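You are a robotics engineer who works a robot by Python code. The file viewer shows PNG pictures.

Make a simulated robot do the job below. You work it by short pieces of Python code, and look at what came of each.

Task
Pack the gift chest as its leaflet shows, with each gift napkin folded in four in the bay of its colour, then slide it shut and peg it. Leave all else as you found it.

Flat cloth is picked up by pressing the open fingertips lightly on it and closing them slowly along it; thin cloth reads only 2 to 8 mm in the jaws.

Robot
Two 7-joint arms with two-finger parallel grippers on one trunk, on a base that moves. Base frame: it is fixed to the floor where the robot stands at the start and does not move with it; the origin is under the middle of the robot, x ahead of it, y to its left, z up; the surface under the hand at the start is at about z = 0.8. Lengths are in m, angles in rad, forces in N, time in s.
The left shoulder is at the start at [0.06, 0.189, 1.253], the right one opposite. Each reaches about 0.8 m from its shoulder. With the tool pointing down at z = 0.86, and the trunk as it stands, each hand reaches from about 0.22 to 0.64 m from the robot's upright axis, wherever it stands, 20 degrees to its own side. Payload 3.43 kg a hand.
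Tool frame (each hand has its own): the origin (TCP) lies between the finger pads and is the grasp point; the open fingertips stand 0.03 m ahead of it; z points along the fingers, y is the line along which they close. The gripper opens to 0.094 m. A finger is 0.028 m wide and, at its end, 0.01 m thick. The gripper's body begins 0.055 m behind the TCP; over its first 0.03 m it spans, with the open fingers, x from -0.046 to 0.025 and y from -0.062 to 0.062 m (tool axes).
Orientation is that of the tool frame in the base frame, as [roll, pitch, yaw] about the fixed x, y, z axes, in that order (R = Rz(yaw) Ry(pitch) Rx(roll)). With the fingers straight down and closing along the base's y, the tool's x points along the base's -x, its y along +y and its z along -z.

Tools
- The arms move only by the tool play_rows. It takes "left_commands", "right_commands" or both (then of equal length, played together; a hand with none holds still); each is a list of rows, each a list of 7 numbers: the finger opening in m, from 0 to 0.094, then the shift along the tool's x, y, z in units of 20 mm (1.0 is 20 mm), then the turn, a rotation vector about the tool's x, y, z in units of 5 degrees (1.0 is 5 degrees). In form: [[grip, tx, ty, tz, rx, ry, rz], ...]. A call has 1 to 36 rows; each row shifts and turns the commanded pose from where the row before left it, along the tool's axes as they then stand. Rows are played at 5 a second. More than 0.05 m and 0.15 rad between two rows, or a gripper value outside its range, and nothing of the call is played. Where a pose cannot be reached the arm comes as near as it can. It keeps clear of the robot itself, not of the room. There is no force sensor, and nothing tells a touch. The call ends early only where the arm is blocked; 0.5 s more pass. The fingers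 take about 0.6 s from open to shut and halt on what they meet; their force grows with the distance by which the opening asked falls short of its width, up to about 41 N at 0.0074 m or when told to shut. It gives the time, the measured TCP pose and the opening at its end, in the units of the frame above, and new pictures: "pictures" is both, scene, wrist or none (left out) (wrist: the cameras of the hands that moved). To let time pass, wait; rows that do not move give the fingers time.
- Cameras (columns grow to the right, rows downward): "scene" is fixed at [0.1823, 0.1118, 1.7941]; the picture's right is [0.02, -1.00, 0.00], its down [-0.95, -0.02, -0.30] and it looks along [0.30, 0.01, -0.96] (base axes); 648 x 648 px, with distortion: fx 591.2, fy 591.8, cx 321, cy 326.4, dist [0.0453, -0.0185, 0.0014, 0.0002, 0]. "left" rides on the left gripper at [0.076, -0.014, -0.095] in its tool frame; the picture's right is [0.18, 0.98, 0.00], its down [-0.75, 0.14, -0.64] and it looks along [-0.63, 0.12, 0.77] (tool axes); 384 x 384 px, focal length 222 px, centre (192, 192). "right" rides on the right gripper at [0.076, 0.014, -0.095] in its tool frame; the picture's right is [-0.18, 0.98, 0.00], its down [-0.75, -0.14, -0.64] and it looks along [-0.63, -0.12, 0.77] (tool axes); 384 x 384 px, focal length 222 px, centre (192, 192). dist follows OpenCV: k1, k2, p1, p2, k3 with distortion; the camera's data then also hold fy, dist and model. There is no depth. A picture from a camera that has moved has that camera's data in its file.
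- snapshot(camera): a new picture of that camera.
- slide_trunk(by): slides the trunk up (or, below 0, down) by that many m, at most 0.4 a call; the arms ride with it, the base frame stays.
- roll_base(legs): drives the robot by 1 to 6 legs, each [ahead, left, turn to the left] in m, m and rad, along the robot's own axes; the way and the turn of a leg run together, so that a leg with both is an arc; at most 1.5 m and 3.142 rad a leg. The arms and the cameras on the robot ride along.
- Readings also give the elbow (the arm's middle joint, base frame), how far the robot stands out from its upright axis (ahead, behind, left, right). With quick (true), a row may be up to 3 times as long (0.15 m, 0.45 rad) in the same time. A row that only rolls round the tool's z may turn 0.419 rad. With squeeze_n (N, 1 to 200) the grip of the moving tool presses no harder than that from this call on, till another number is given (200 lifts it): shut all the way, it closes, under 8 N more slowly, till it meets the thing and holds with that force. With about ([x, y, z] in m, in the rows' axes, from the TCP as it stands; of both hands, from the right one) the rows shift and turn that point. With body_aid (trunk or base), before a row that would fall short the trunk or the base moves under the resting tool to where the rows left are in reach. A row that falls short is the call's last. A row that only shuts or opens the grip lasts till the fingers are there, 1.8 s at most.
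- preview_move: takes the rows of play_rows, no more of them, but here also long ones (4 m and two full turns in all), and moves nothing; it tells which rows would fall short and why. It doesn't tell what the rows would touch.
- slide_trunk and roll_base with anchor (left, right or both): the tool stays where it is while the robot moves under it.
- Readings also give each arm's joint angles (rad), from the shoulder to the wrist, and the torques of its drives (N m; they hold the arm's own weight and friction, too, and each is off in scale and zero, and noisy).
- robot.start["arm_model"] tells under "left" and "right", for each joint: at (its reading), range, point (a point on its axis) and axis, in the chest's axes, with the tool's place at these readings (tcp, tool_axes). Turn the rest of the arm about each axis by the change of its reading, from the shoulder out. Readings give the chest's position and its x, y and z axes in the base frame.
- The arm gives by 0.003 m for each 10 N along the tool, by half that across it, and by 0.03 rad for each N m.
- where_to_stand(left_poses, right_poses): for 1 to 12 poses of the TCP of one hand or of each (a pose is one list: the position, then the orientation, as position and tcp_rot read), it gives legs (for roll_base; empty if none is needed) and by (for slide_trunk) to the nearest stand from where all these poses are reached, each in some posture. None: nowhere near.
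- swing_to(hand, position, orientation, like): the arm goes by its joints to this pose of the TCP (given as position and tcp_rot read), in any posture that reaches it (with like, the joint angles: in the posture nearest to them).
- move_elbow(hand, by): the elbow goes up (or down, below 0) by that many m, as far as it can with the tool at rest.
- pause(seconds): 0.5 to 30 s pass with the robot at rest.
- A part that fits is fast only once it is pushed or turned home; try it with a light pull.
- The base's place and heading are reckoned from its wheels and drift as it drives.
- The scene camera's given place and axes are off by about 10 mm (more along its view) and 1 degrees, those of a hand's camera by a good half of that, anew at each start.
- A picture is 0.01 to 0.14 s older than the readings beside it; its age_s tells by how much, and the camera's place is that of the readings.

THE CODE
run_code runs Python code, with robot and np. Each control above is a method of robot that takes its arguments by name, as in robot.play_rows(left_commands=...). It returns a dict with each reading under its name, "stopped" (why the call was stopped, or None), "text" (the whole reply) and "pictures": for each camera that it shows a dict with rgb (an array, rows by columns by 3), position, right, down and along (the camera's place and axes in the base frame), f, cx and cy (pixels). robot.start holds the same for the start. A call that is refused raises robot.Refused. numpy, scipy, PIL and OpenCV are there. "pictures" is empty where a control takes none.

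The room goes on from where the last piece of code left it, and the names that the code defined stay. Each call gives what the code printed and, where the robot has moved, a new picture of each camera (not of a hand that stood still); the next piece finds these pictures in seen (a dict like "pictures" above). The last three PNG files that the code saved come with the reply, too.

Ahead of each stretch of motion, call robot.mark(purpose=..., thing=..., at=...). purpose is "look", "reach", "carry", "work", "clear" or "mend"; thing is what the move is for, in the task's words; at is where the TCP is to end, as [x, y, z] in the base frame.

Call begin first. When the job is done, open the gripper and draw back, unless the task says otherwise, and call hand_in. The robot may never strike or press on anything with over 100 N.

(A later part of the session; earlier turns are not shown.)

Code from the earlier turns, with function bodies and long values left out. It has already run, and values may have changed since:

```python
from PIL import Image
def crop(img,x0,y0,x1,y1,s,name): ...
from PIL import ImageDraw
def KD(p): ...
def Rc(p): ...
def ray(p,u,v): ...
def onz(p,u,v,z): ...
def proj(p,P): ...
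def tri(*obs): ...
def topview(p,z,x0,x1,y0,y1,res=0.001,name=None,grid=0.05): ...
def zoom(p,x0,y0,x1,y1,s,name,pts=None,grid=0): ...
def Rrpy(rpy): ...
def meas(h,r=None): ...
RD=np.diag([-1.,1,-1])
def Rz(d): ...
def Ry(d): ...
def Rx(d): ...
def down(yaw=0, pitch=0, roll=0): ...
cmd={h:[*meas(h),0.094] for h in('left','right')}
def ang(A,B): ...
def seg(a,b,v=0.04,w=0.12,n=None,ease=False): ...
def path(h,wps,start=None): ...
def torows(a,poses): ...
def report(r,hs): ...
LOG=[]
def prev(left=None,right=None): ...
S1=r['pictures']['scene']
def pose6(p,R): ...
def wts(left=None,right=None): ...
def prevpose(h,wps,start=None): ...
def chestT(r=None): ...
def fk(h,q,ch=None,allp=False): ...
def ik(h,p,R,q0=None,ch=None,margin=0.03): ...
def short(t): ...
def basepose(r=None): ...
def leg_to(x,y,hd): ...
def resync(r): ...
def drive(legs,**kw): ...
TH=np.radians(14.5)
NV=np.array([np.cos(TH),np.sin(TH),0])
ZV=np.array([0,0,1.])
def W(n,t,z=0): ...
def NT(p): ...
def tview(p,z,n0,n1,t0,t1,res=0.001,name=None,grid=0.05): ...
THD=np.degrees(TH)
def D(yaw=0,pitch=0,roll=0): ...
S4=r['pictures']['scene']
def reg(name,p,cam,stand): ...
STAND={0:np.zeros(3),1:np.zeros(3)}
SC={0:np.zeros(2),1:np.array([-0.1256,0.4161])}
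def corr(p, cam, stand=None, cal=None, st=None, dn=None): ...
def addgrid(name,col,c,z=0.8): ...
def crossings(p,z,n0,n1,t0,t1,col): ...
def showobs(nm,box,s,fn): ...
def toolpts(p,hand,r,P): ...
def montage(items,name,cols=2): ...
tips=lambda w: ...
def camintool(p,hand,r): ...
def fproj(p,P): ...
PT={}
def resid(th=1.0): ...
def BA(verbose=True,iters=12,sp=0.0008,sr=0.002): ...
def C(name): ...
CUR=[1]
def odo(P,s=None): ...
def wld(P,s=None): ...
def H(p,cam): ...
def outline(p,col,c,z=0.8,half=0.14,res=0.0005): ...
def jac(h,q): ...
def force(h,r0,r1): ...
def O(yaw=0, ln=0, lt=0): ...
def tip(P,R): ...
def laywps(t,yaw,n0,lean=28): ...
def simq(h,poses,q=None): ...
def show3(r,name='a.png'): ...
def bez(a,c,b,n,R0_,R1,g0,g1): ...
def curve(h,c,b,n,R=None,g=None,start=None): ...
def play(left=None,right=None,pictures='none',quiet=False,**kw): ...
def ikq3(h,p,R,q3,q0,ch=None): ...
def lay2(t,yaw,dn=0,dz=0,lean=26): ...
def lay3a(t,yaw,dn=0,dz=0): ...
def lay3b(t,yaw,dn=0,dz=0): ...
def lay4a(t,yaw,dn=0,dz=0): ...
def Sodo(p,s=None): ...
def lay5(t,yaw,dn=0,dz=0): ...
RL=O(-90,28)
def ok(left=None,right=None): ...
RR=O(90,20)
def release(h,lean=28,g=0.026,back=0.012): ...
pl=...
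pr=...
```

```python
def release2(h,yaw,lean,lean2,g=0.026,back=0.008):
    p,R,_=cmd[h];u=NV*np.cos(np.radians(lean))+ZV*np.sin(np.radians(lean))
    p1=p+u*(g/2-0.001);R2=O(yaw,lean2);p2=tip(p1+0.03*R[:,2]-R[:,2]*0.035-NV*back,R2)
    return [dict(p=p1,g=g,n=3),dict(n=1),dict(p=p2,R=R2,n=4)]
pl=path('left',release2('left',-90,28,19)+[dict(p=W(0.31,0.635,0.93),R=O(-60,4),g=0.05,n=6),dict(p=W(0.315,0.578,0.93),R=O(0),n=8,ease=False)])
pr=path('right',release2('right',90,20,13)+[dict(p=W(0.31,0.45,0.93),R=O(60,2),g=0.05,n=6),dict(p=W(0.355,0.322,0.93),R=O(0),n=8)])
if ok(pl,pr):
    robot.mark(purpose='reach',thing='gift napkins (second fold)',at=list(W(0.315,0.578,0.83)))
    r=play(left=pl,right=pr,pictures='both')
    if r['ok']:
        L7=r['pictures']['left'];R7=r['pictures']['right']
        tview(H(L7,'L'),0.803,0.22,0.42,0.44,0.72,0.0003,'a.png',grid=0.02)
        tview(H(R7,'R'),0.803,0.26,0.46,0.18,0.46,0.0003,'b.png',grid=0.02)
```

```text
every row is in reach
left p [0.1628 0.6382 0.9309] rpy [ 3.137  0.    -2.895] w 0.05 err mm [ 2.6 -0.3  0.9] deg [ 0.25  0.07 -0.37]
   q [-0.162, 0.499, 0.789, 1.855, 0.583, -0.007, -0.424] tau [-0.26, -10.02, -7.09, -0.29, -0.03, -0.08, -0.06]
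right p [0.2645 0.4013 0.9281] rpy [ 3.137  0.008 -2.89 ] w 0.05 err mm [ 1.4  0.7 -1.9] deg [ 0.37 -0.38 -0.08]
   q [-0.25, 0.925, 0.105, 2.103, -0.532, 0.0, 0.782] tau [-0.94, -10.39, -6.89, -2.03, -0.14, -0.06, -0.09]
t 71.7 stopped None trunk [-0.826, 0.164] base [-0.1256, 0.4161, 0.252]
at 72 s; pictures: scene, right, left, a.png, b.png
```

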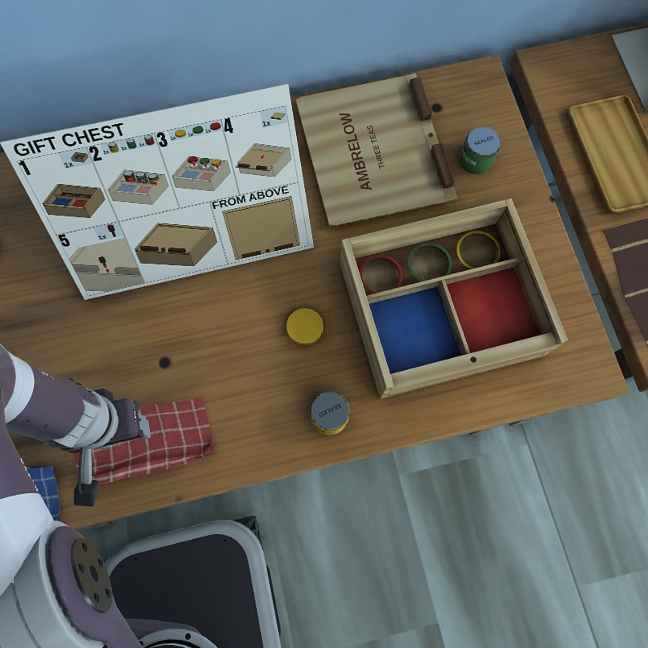

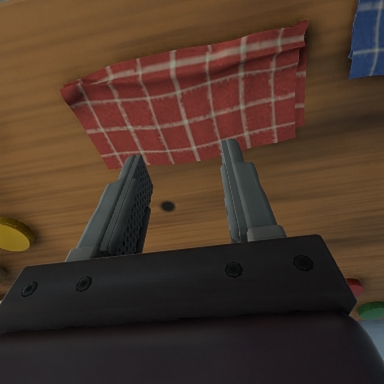

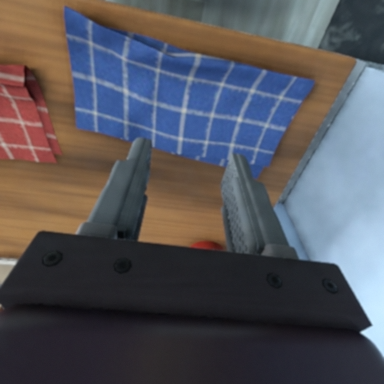

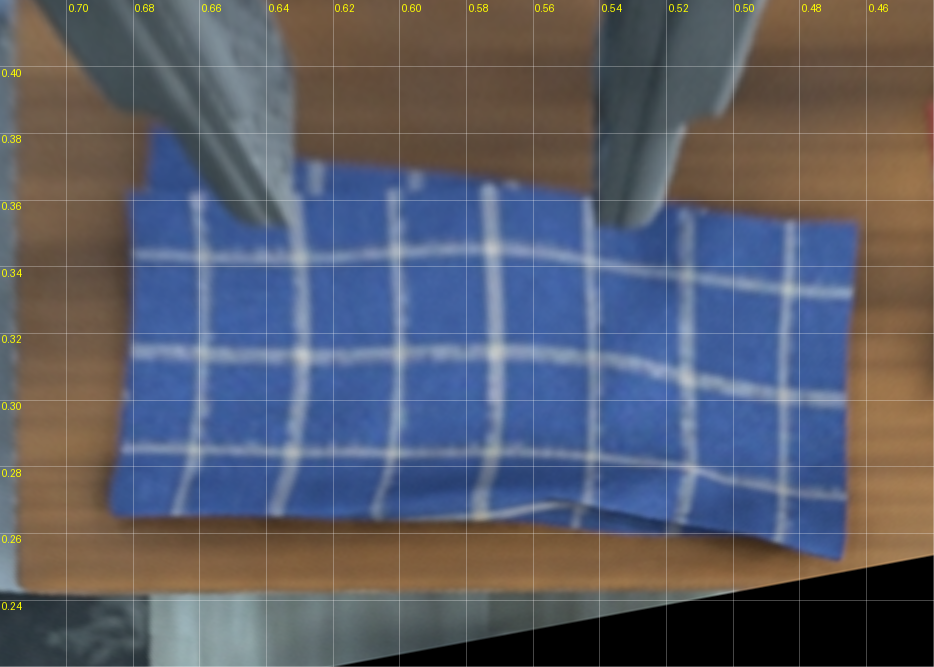

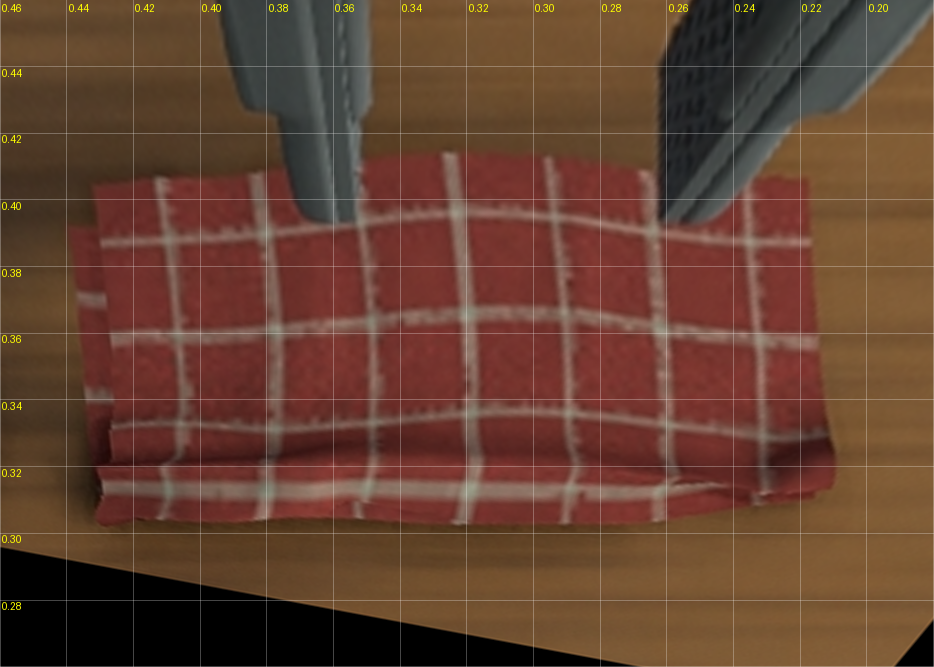

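```python
cL=(0.312,0.574);cR=(0.354,0.323)
robot.mark(purpose='reach',thing='gift napkins (second fold)',at=list(W(*cL,0.83)))
pl=path('left',[dict(p=W(*cL,0.845),R=O(-2.7),n=5,ease=True),dict(p=W(*cL,0.838),n=2)])
pr=path('right',[dict(p=W(*cR,0.845),R=O(2.5),n=5,ease=True),dict(p=W(*cR,0.838),n=2)])
if ok(pl,pr):
    ra=play(left=pl,right=pr)
    if ra['ok']:
        r=play(left=path('left',[dict(p=W(*cL,0.830),n=3)]),right=path('right',[dict(p=W(*cR,0.830),n=3)]),pictures='wrist')
        print(force('left',ra,r),force('right',ra,r));show3(r)
```

```text
every row is in reach
left p [0.1581 0.6348 0.8384] rpy [ 3.141  0.004 -2.933] w 0.05 err mm [-0.2  1.   0.4] deg [ 0.08 -0.22  0.15]
   q [-0.176, 0.599, 1.23, 1.312, 0.541, -0.007, -0.41] tau [-0.28, -9.68, -6.56, -0.31, -0.03, -0.04, -0.05]
right p [0.2638 0.4021 0.8364] rpy [-3.141  0.003 -2.847] w 0.05 err mm [ 1.9  0.8 -1.6] deg [ 0.02 -0.17 -0.12]
   q [-0.253, 0.913, 0.709, 1.517, -0.504, 0.002, 0.714] tau [-0.58, -10.54, -7.37, -2.02, -0.21, -0.15, -0.01]
t 73.5 stopped None trunk [-0.829, 0.161] base [-0.1256, 0.4161, 0.252]
left p [0.1596 0.6347 0.8309] rpy [ 3.141  0.006 -2.933] w 0.05 err mm [1.3 0.9 0.9] deg [ 0.1  -0.33  0.15]
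   q [-0.175, 0.625, 1.237, 1.278, 0.539, -0.003, -0.408] tau [-0.27, -7.7, -5.31, 0.19, -0.04, -0.09, -0.04]
right p [0.2639 0.4016 0.8321] rpy [-3.141  0.004 -2.847] w 0.05 err mm [2.  0.3 2.1] deg [ 0.03 -0.23 -0.12]
   q [-0.251, 0.925, 0.714, 1.496, -0.504, 0.002, 0.714] tau [-1.11, -8.64, -5.79, -1.69, -0.16, -0.16, -0.01]
t 74.3 stopped None trunk [-0.829, 0.161] base [-0.1256, 0.4161, 0.252]
[ 0.2283 -0.8996  6.5355] [ 0.7081 -1.0683  5.7191]
at 74 s; pictures: scene, right, left, a.png
```

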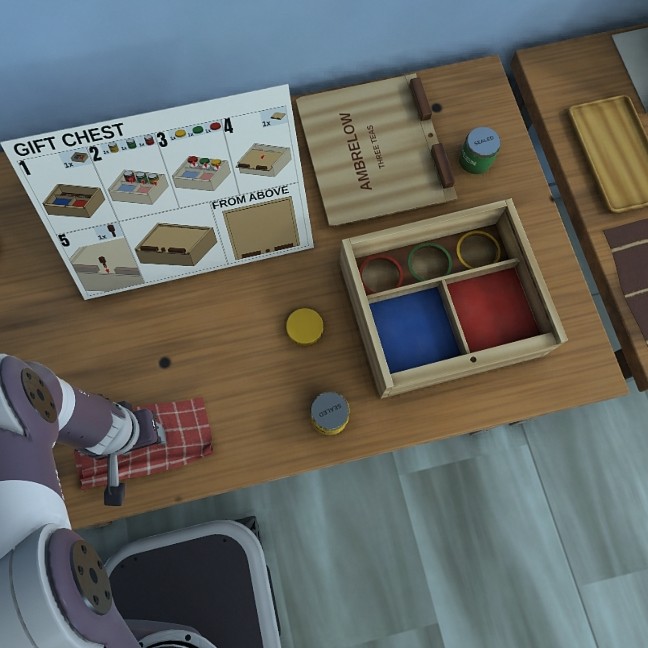

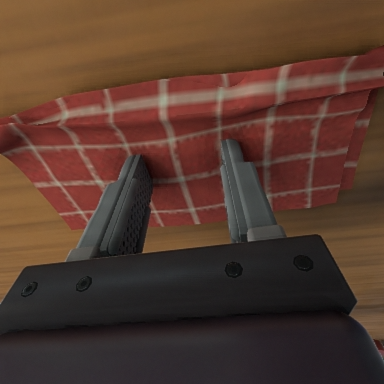

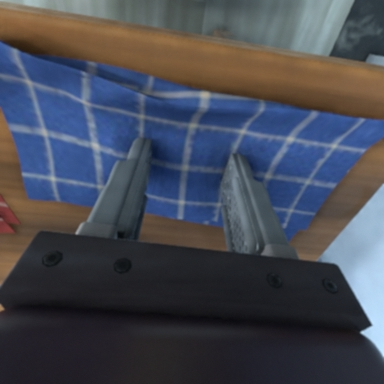

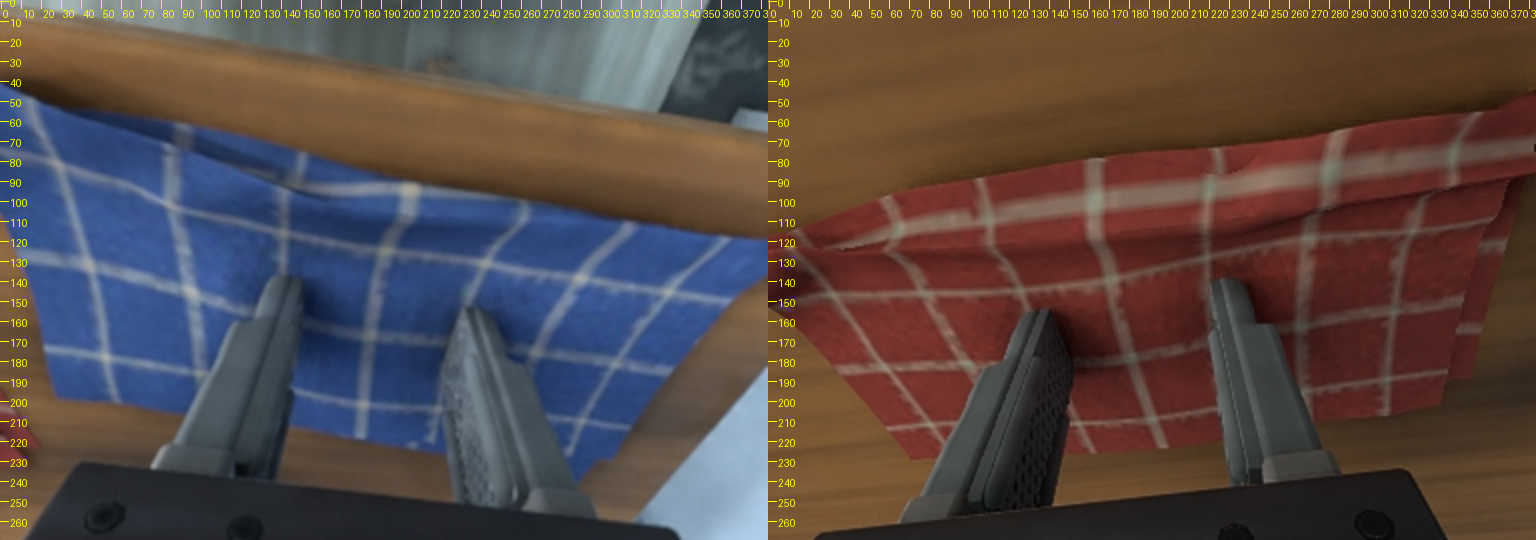

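```python
robot.mark(purpose='work',thing='red gift napkin (second fold)',at=list(W(*cR,0.83)))
rb=r
r=play(right=path('right',[dict(g=0.032,n=4)]),pictures='both')
montage([(rb['pictures']['right'],(0,30,384,260),2,None),(r['pictures']['right'],(0,30,384,260),2,None)],'a.png',cols=2)
```

```text
right p [0.2631 0.4026 0.8309] rpy [-3.141  0.004 -2.847] w 0.0317 err mm [1.2 1.3 0.9] deg [ 0.03 -0.23 -0.12]
   q [-0.255, 0.927, 0.709, 1.499, -0.503, 0.002, 0.714] tau [-1.0, -8.05, -5.37, -2.32, -0.14, -0.26, -0.04]
t 76.5 stopped None trunk [-0.829, 0.161] base [-0.1256, 0.4161, 0.252]
at 77 s; pictures: scene, right, a.png
```

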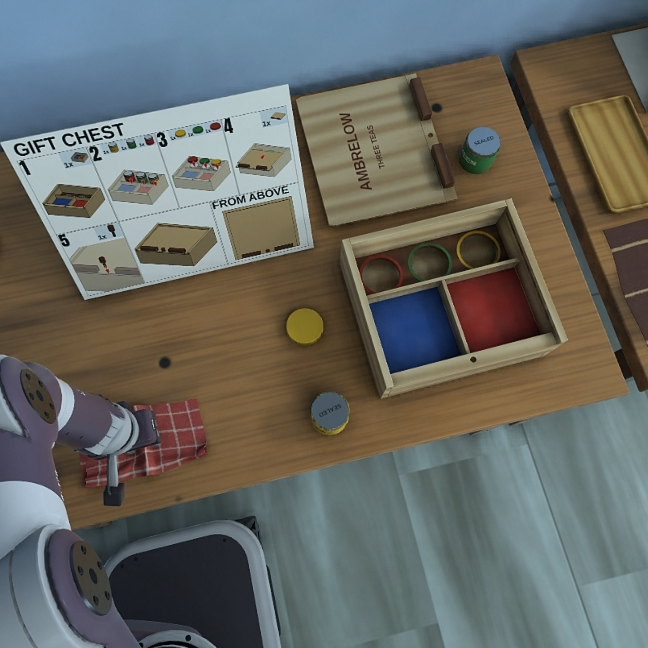

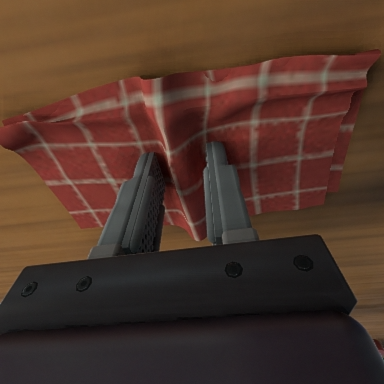

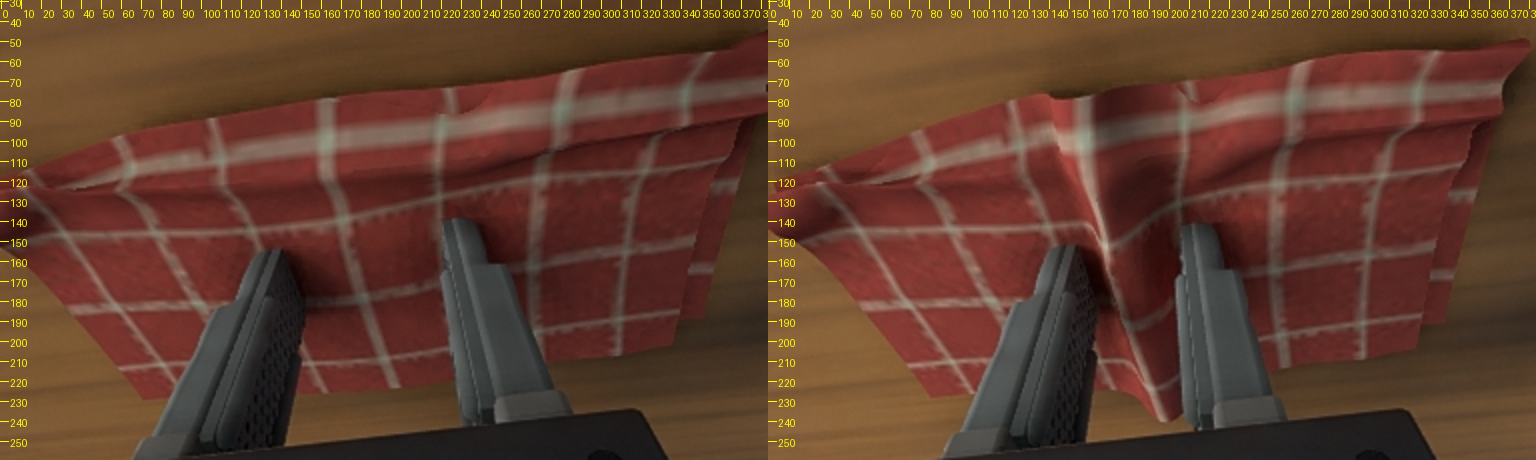

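```python
robot.mark(purpose='work',thing='gift napkins (second fold)',at=list(W(*cL,0.83)))
r=play(left=path('left',[dict(g=0.0,n=11),dict(n=1)]),right=path('right',[dict(g=0.0,n=7),dict(n=1)]),pictures='both');show3(r)
```

```text
left p [0.1591 0.6347 0.831 ] rpy [ 3.139  0.004 -2.936] w 0.0024 err mm [0.8 0.9 1. ] deg [ 0.19 -0.19 -0.02]
   q [-0.175, 0.623, 1.236, 1.281, 0.536, -0.003, -0.408] tau [-0.69, -8.04, -5.37, -0.01, 0.02, -0.06, 0.01]
right p [0.263  0.4024 0.831 ] rpy [ 3.141  0.002 -2.845] w 0.0076 err mm [1.1 1.1 1. ] deg [ 0.07 -0.1  -0.01]
   q [-0.255, 0.922, 0.721, 1.492, -0.503, 0.003, 0.712] tau [-1.14, -8.66, -6.13, -1.41, -0.18, -0.28, -0.05]
t 86.8 stopped None trunk [-0.829, 0.161] base [-0.1256, 0.4161, 0.252]
at 87 s; pictures: scene, right, left, a.png
```

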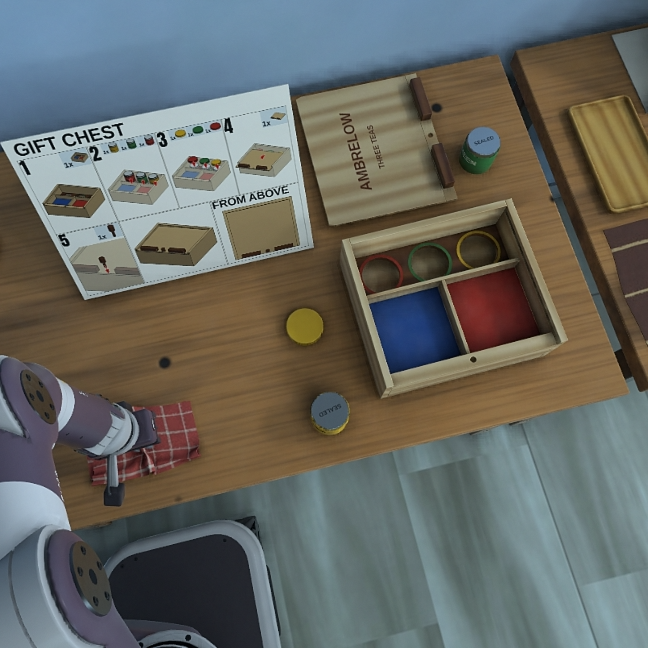

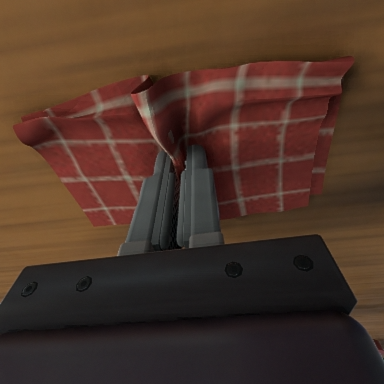

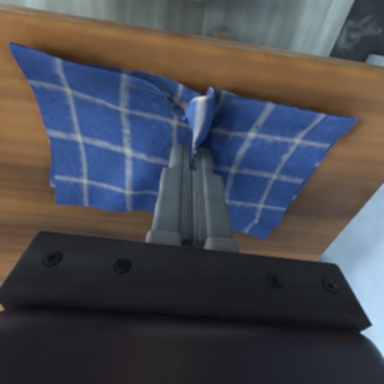

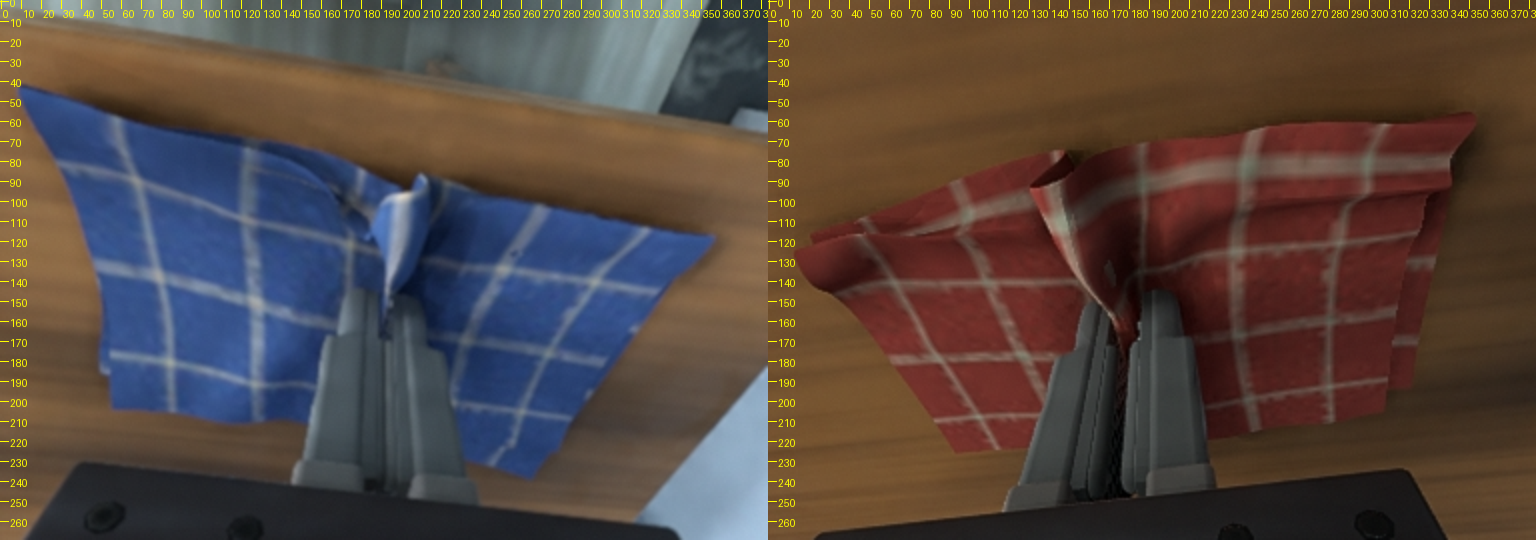

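```python
pL=H(r['pictures']['left'],'L');pR=H(r['pictures']['right'],'R')
for nm,p,h,pts in(('blue',pL,'left',[(10,42),(55,203),(357,118),(266,239)]),('red',pR,'right',[(14,125),(93,225),(353,56),(308,205),(323,193)])):
    o,R=meas(h);print(nm,[np.round((onz(p,u,v,0.803)-o)@R[:,:2],3).tolist() for u,v in pts])
Sc=C('S1')
# chest frame from the corner points
a,b,c_=PT['cFLt'],PT['cFRt'],PT['cBLt']
cy=np.arctan2(*(lambda d:(d[1],d[0]))(np.r_[(c_-a)[:2]]/np.linalg.norm((c_-a)[:2])+np.array([(a-b)[1],-(a-b)[0]])/np.linalg.norm((a-b)[:2])))
CH=dict(o=np.r_[((a+b)/2)[:2],0],yaw=cy);print(np.degrees(cy),NT(CH['o']))
def tochest(P): return (np.array(P)-CH['o'])@Rz(np.degrees(CH['yaw']))
def fromchest(P): return np.array(P)@Rz(np.degrees(CH['yaw'])).T+CH['o']
def onplane(p,u,v,axis,val):
    o,d=ray(p,u,v);o=tochest(o);d=d@Rz(np.degrees(CH['yaw']));return o+d*(val-o[axis])/d[axis]
for k in('cFLt','cFLti','cFRt','cBLt','cFLb','cFRb','hole'): print(k,tochest(PT[k]))
print('BRt',onplane(Sc,511,197.5,2,0.9053),'BRi',onplane(Sc,506,205.5,2,0.9053),'BLi',onplane(Sc,350.5,243.5,2,0.9053))
print('front wall inner top',onplane(Sc,390,373.5,2,0.889),onplane(Sc,549,332.5,2,0.889))
print('crossdiv at right wall top back/front',onplane(Sc,516,257.5,1,-0.136),onplane(Sc,518,261,1,-0.136),'floor corner',onplane(Sc,513.5,267.3,1,-0.136))
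print('plate corner',onplane(Sc,495.5,223.5,1,-0.136))
print('centre div top',onplane(Sc,443,279.5,1,0),onplane(Sc,467.8,352.5,1,0),'floor',onplane(Sc,437,286.3,1,0.003))
```

```text
blue [[0.053, -0.093], [-0.05, -0.093], [0.051, 0.09], [-0.063, 0.082]]
red [[0.047, -0.091], [-0.042, -0.086], [0.048, 0.092], [-0.05, 0.085], [-0.039, 0.094]]
16.8537096688865 [ 0.3419 -0.2232  0.    ]
cFLt [0.     0.1481 0.9053]
cFLti [0.     0.1363 0.9054]
cFRt [-0.     -0.1481  0.9053]
cBLt [0.2565 0.1482 0.9054]
cFLb [0.0007 0.1459 0.7983]
cFRb [ 0.0016 -0.1485  0.7985]
hole [ 0.0104 -0.      0.889 ]
BRt [ 0.2567 -0.1485  0.9053] BRi [ 0.2448 -0.1353  0.9053] BLi [0.2452 0.1357 0.9053]
front wall inner top [0.0215 0.133  0.889 ] [ 0.021 -0.132  0.889]
crossdiv at right wall top back/front [ 0.1637 -0.136   0.8678] [ 0.156  -0.136   0.8701] floor corner [ 0.1549 -0.136   0.8447]
plate corner [ 0.2438 -0.136   0.8403]
centre div top [0.1535 0.     0.88  ] [0.0248 0.     0.8771] floor [0.1553 0.003  0.8453]
at 87 s; pictures: none, as the robot has not moved
```

```python
robot.mark(purpose='carry',thing='gift napkins',at=list(W(0.36,0.574,1.05)))
pl=path('left',[dict(p=W(cL[0]+0.005,cL[1],0.95),n=8,ease=True),dict(p=W(0.38,0.60,1.05),R=O(0),n=5,ease=True)])
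pr=path('right',[dict(p=W(cR[0]+0.005,cR[1],0.95),n=8,ease=True),dict(p=W(0.38,0.28,1.05),R=O(0),n=5,ease=True)])
if ok(pl,pr):
    r=play(left=pl,right=pr,pictures='both')
    montage([(r['pictures']['left'],(90,20,290,260),3,None),(r['pictures']['right'],(90,20,290,260),3,None)],'a.png',cols=2)
for uv in[(469,434),(483,430),(509,424)]: print('foot',NT(onz(Sc,*uv,0)))
for uv in[(168,54),(174,66),(143,68)]: print('foot R0',NT(onz(C('R0'),*uv,0)))
for uv in[(145,14),(146,26),(128,7)]: print('foot L2',NT(onz(C('L2'),*uv,0)))
Sb=LOG[-3]['pictures'].get('scene',None)
montage([(S1,(270,470,460,550),4,None),(S4,(100,500,290,648),4,None)],'b.png',cols=2)
```

```text
every row is in reach
left p [0.2183 0.6747 1.0503] rpy [-3.137  0.006 -2.892] w 0.0026 err mm [ 0.6 -1.3  0.3] deg [-0.17 -0.4  -0.2 ]
   q [-0.063, 0.717, -0.23, 2.313, 0.012, 0.335, 0.049] tau [-0.63, -10.49, -6.92, -1.8, 0.05, -0.1, -0.04]
right p [0.2957 0.3668 1.0487] rpy [ 3.138  0.006 -2.888] w 0.0076 err mm [-2.1  0.6 -1.3] deg [ 0.29 -0.28  0.03]
   q [-0.112, 0.717, -0.216, 2.309, 0.01, 0.323, 0.098] tau [-1.09, -8.85, -7.01, -4.04, -0.19, -0.13, -0.02]
t 90.8 stopped None trunk [-0.829, 0.161] base [-0.1256, 0.4161, 0.252]
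foot [ 0.2904 -0.4203  0.    ]
foot [ 0.2929 -0.4648  0.    ]
foot [ 0.2936 -0.5463  0.    ]
foot R0 [ 0.291  -0.4289  0.    ]
foot R0 [ 0.3411 -0.4271  0.    ]
foot R0 [ 0.2905 -0.5529  0.    ]
foot L2 [0.2716 0.7073 0.    ]
foot L2 [0.3087 0.7236 0.    ]
foot L2 [0.2799 0.6368 0.    ]
at 91 s; pictures: scene, right, left, a.png, b.png
```

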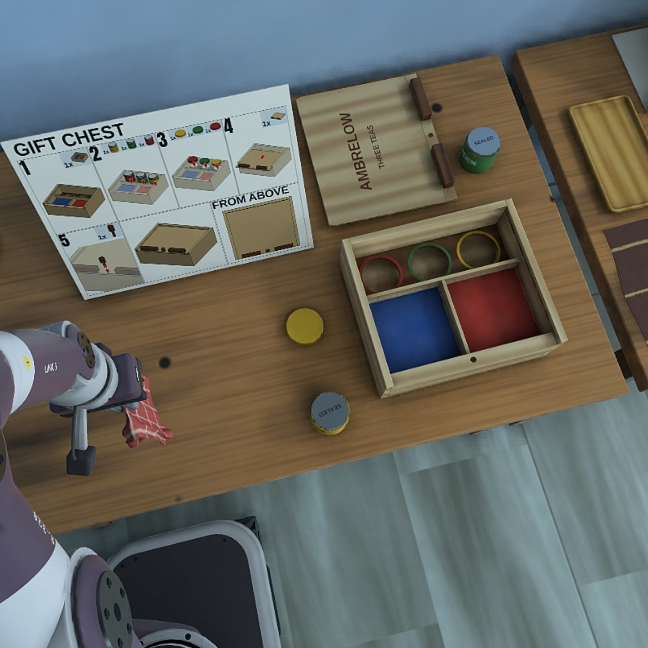

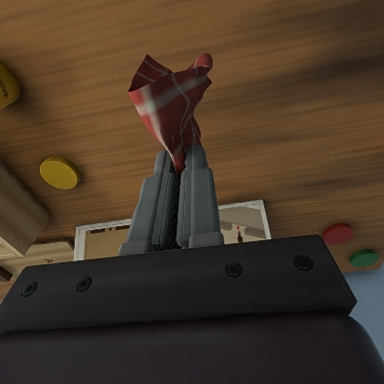

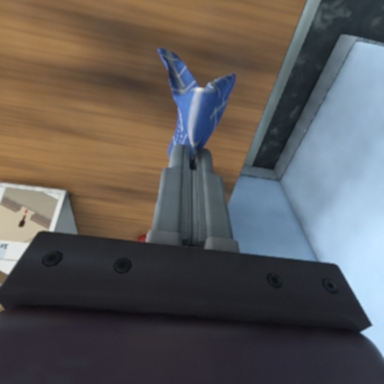

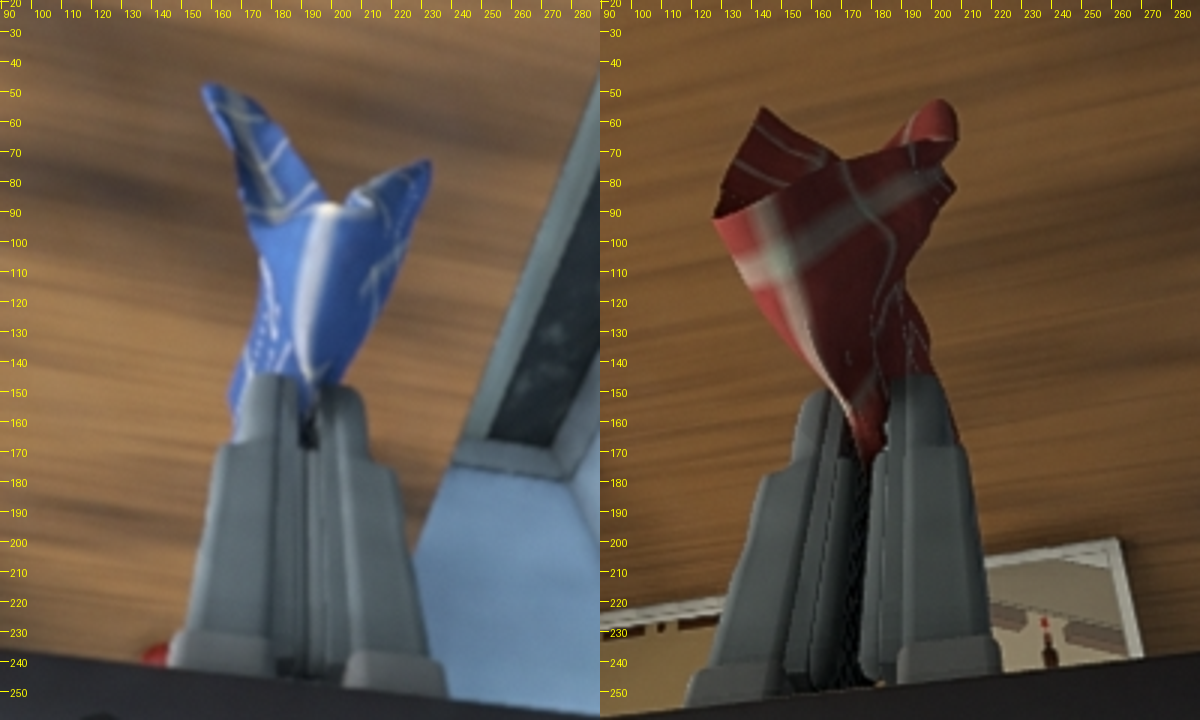

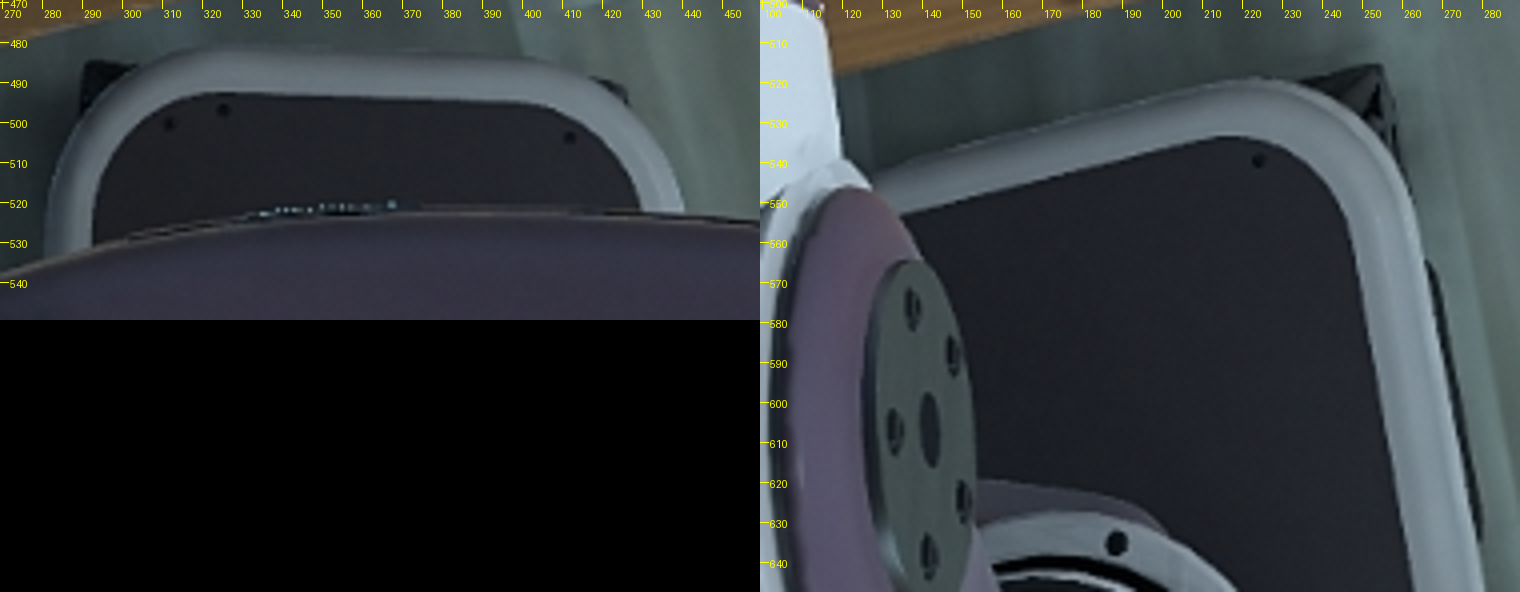

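```python
b1=np.r_[wld([-0.1256,0.4161,0])[:2],0.252+STAND[1][2]]
def torobot(P,b): return (np.array(P)-np.r_[b[:2],0])@Rz(np.degrees(b[2]))
for z in(0.15,0.2,0.25,0.3,0.35):
    print(z,torobot(onz(Sc,412,503.5,z),np.zeros(3)),torobot(onz(Sc,224,539.5,z),b1))
for uv,z in(((360,482),0.25),((280,530),0.25),((440,520),0.25),((290,484),0.1)): print(onz(Sc,*uv,z))
for uv,z in(((255,515),0.1),((272,585),0.1),((279,630),0.1),((263,560),0.25)): print(torobot(onz(Sc,*uv,z),b1))
def chest_for(n,t,hd=0,dz=0):
    R=Rz(THD+hd);return (W(n,t,1.2528+dz)+R@np.array([0.0016,0,0]),R)
CY=np.degrees(CH['yaw'])-THD
def OC(yaw=0,ln=0,lt=0): return Rz(np.degrees(CH['yaw']))@Ry(-ln)@Rx(lt)@Rz(yaw)@RD
qL=np.array([0,0.6,0.3,1.9,0,0.3,0]);
for n0,t0 in((0.03,-0.2),(0.06,-0.19),(0.0,-0.22)):
    ch=chest_for(n0,t0,2)
    for h,s in(('left',1),('right',-1)):
        q=qL
        for y,z,l in((0.2,0.98,15),(0.136,0.965,30),(0.06,0.915,30),(0.034,0.857,30),(0.015,0.9,30)):
            R=OC(0,0,s*l);q,e=ik(h,tip(fromchest([0.088,s*y,z]),R),R,q,ch);print(n0,h,np.round(q,2),round(e,4))
    q,e=ik('left',fromchest([0.203,-0.088,0.885]),OC(),qL,ch);print('yellow ring L',np.round(q,2),round(e,4))
```

```text
0.15 [ 0.1797 -0.1386  0.15  ] [ 0.1793 -0.1107  0.15  ]
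0.2 [ 0.1794 -0.1312  0.2   ] [ 0.1801 -0.1187  0.2   ]
0.25 [ 0.179  -0.1238  0.25  ] [ 0.181  -0.1267  0.25  ]
0.3 [ 0.1787 -0.1164  0.3   ] [ 0.1818 -0.1347  0.3   ]
0.35 [ 0.1784 -0.109   0.35  ] [ 0.1827 -0.1427  0.35  ]
[0.2259 0.0071 0.25  ]
[0.105  0.2033 0.25  ]
[ 0.1429 -0.1926  0.25  ]
[0.2192 0.1917 0.1   ]
[ 0.2204 -0.1959  0.1   ]
[ 0.0393 -0.2062  0.1   ]
[-0.0682 -0.2026  0.1   ]
[ 0.1134 -0.2109  0.25  ]
0.03 left [-0.24  0.54  0.41  1.87 -0.61  0.46  0.81] 0.0
0.03 left [-0.54  0.77  0.33  1.68 -0.66  0.77  1.12] 0.0
0.03 left [-0.69  1.02  0.26  1.44 -0.53  0.86  1.14] 0.0
0.03 left [-0.73  1.2   0.3   1.2  -0.5   0.89  1.14] 0.0
0.03 left [-0.76  1.26 -0.04  1.43 -0.46  0.93  1.13] 0.0
0.03 right [-0.05  0.48  0.5   1.85 -0.7   0.41  0.7 ] 0.0
0.03 right [-0.38  0.65  0.47  1.73 -0.83  0.68  1.13] 0.0
0.03 right [-0.56  0.87  0.43  1.53 -0.69  0.73  1.17] 0.0
0.03 right [-0.61  1.05  0.47  1.31 -0.65  0.74  1.19] 0.0
0.03 right [-0.65  0.95  0.44  1.37 -0.58  0.81  1.14] 0.0
yellow ring L [-0.6   1.52  0.    0.73  0.    0.89  0.6 ] 0.0
0.06 left [-0.29  0.42  0.56  1.89 -0.64  0.43  0.9 ] 0.0
0.06 left [-0.61  0.69  0.42  1.72 -0.65  0.75  1.19] 0.0
0.06 left [-0.75  0.96  0.32  1.49 -0.52  0.82  1.2 ] 0.0
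0.06 left [-0.8   1.14  0.35  1.25 -0.48  0.85  1.2 ] 0.0
0.06 left [-0.82  1.08  0.28  1.32 -0.44  0.92  1.18] 0.0
0.06 right [-0.02  0.32  0.7   1.85 -0.77  0.38  0.75] 0.0
0.06 right [-0.39  0.48  0.71  1.7  -0.86  0.66  1.18] 0.0
0.06 right [-0.58  0.73  0.63  1.53 -0.72  0.69  1.23] 0.0
0.06 right [-0.64  0.92  0.65  1.32 -0.68  0.69  1.26] 0.0
0.06 right [-0.68  0.82  0.61  1.39 -0.6   0.76  1.21] 0.0
yellow ring L [-0.65  1.4   0.09  0.89  0.    0.77  0.65] 0.0
0.0 left [-0.17  0.63  0.33  1.81 -0.57  0.49  0.7 ] 0.0
0.0 left [-0.47  0.81  0.3   1.62 -0.67  0.79  1.04] 0.0
0.0 left [-0.62  1.06  0.22  1.39 -0.56  0.87  1.07] 0.0
0.0 left [-0.66  1.23  0.28  1.14 -0.52  0.91  1.08] 0.0
0.0 left [-0.69  1.36 -0.22  1.48 -0.5   0.93  1.08] 0.0017
0.0 right [-0.09  0.66  0.26  1.86 -0.62  0.46  0.66] 0.0
0.0 right [-0.4   0.82  0.25  1.71 -0.76  0.74  1.05] 0.0
0.0 right [-0.56  1.02  0.23  1.49 -0.63  0.81  1.08] 0.0
0.0 right [-0.61  1.19  0.29  1.25 -0.59  0.83  1.1 ] 0.0
0.0 right [-0.64  1.09  0.27  1.29 -0.54  0.9   1.06] 0.0
yellow ring L [-0.54  1.68 -0.22  0.73  0.    0.93  0.55] 0.0046
at 91 s; pictures: none, as the robot has not moved
```

```python
def goto(n,t,hd=0,**kw):
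    P=odo(W(n,t));lg=leg_to(P[0],P[1],TH+np.radians(hd)-STAND[CUR[0]][2]);print('leg',lg)
    return newstand(drive([lg],**kw))
def newstand(r):
    s=max(STAND)+1;b=basepose(r);w=wld(np.r_[b[:2],0])
    SC[s]=b[:2].copy();STAND[s]=np.r_[w[:2]-b[:2],STAND[CUR[0]][2]];CUR[0]=s;print('stand',s,STAND[s],'NT',NT(w));return r
robot.mark(purpose='carry',thing='gift napkins',at=list(fromchest([0.088,0.2,1.05])))
r=goto(0.03,-0.18,2)
print(r['text'][-400:])
```

```text
leg [0.037040019147489986, -0.6149631726706646, 0.024890405548020134]
left p [0.4054 0.0971 1.0506] rpy [-3.137  0.006 -2.875] w 0.0026 err mm [0. 0. 0.] deg [0. 0. 0.]
   q [-0.063, 0.717, -0.23, 2.313, 0.012, 0.335, 0.049] tau [-0.68, -10.98, -6.92, -1.71, 0.11, -0.11, -0.04]
right p [ 0.4868 -0.2085  1.049 ] rpy [ 3.137  0.006 -2.868] w 0.0076 err mm [0. 0. 0.] deg [0. 0. 0.]
   q [-0.112, 0.716, -0.216, 2.311, 0.01, 0.323, 0.098] tau [-0.91, -9.13, -6.95, -3.98, -0.26, -0.09, -0.04]
t 94.9 stopped None trunk [-0.829, 0.161] base [0.0674, -0.165, 0.272]
stand 2 [0.0032 0.001  0.0111] NT [ 0.0273 -0.1765  0.    ]
216, 2.311, 0.01, 0.323, 0.098]
right_joint torques: [-0.91, -9.13, -6.95, -3.98, -0.26, -0.09, -0.04]
right_elbow: [0.3717, -0.2559, 1.5003]
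trunk travel left (down, up): [-0.829, 0.161]
robot x, y, heading: [0.0674, -0.165, 0.272]
stands out: [0.441, 0.231, 0.259, 0.26]
chest position: [0.07, -0.1673, 1.2575]
chest axes: [[0.9642, 0.265, -0.0017], [-0.265, 0.9642, -0.001], [0.0014, 0.0014, 1.0]]
at 95 s; pictures: scene, right, left
```

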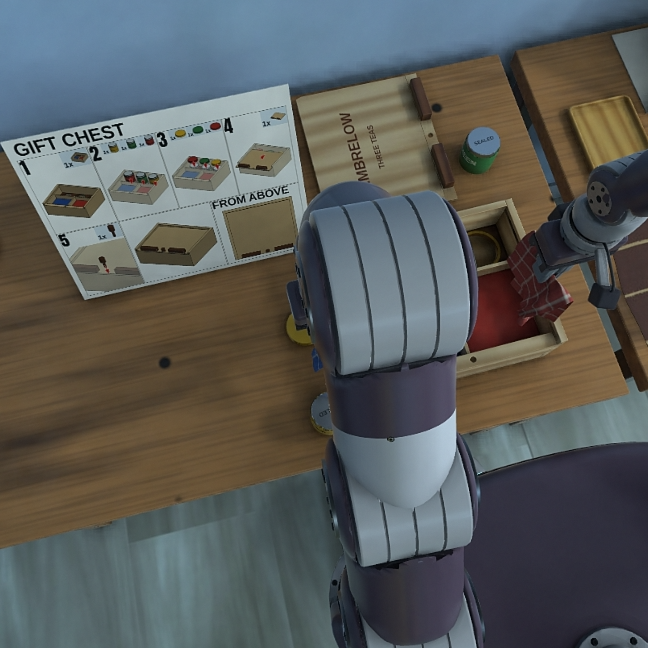

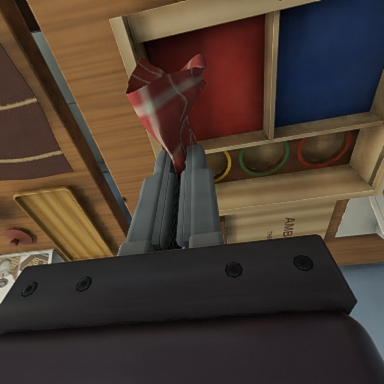

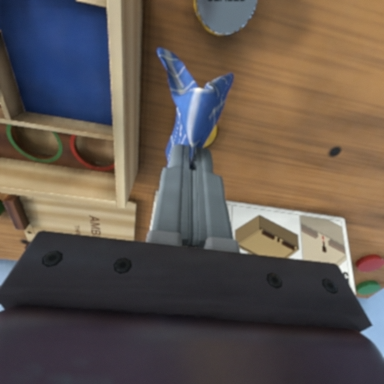

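```python
L8=seen['left'];R8=seen['right'];reg('L8',L8,'L',2);reg('R8',R8,'R',2)
CM=dict(W=0.1482,Wi=0.1362,D=0.2565,Di=0.245,zt=0.9053,zf=0.889,xf=0.0213,xd0=0.155,xd1=0.162,zd=0.874,zb=0.845,zp=0.840,xr=0.203,yr=0.0875)
def circ(c,r,n=48): a=np.linspace(0,2*np.pi,n+1);return np.c_[c[0]+r*np.cos(a),c[1]+r*np.sin(a),np.full(n+1,c[2])]
def chestlines():
    m=CM;L=[]
    w,wi,d,di,zt,zf=m['W'],m['Wi'],m['D'],m['Di'],m['zt'],m['zf']
    L.append([(0,w,zt),(d,w,zt),(d,-w,zt),(0,-w,zt),(0,-wi,zt),(di,-wi,zt),(di,wi,zt),(0,wi,zt),(0,w,zt)])
    L.append([(0,wi,zf),(0,-wi,zf),(m['xf'],-wi,zf),(m['xf'],wi,zf),(0,wi,zf)])
    L.append([(0,w,zt),(0,w,0.7985),(0,-w,0.7985),(0,-w,zt)])
    L.append([(m['xd0'],wi,m['zd']),(m['xd0'],-wi,m['zd']),(m['xd1'],-wi,m['zd']),(m['xd1'],wi,m['zd'])])
    for s in(1,-1):
        L.append([(m['xf'],s*0.003,m['zd']),(m['xd0'],s*0.003,m['zd'])])
        L.append([(m['xf'],s*0.003,m['zb']),(m['xd0'],s*0.003,m['zb']),(m['xd0'],s*wi,m['zb']),(m['xf'],s*wi,m['zb'])])
    for y in(-1,0,1): L.append(circ((m['xr'],y*m['yr'],m['zp']),0.0315))
    return [fromchest(np.array(l,float)) for l in L]
def wire(p,lines,box,s,name=None,col=(0,255,255,170)):
    x0,y0,x1,y1=box
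    im=Image.fromarray(p['rgb'][y0:y1,x0:x1]).resize((int((x1-x0)*s),int((y1-y0)*s)),Image.BICUBIC);d=ImageDraw.Draw(im,'RGBA')
    for l in lines:
        l=np.concatenate([np.linspace(a,b,6) for a,b in zip(l[:-1],l[1:])]) if len(l)<20 else l
        uv=(fproj(p,l)-[x0-.5,y0-.5])*s;d.line([tuple(x) for x in uv],fill=col,width=1)
    for g in range(-(-x0//10)*10,x1,10): c=(g-x0+.5)*s;d.line([(c,0),(c,6)],fill=(255,255,0,255));g%20 or d.text((c+2,6),str(g),fill=(255,255,0,255))
    for g in range(-(-y0//10)*10,y1,10): c=(g-y0+.5)*s;d.line([(0,c),(6,c)],fill=(255,255,0,255));g%20 or d.text((8,c-4),str(g),fill=(255,255,0,255))
    if name: im.save(name)
    return im
wire(C('R8'),chestlines(),(100,0,384,240),5,'a.png');wire(C('L8'),chestlines(),(0,0,180,240),5,'b.png');wire(Sc,chestlines(),(330,190,580,410),5,'c.png');
```

```text
at 95 s; pictures: a.png, b.png, c.png
```

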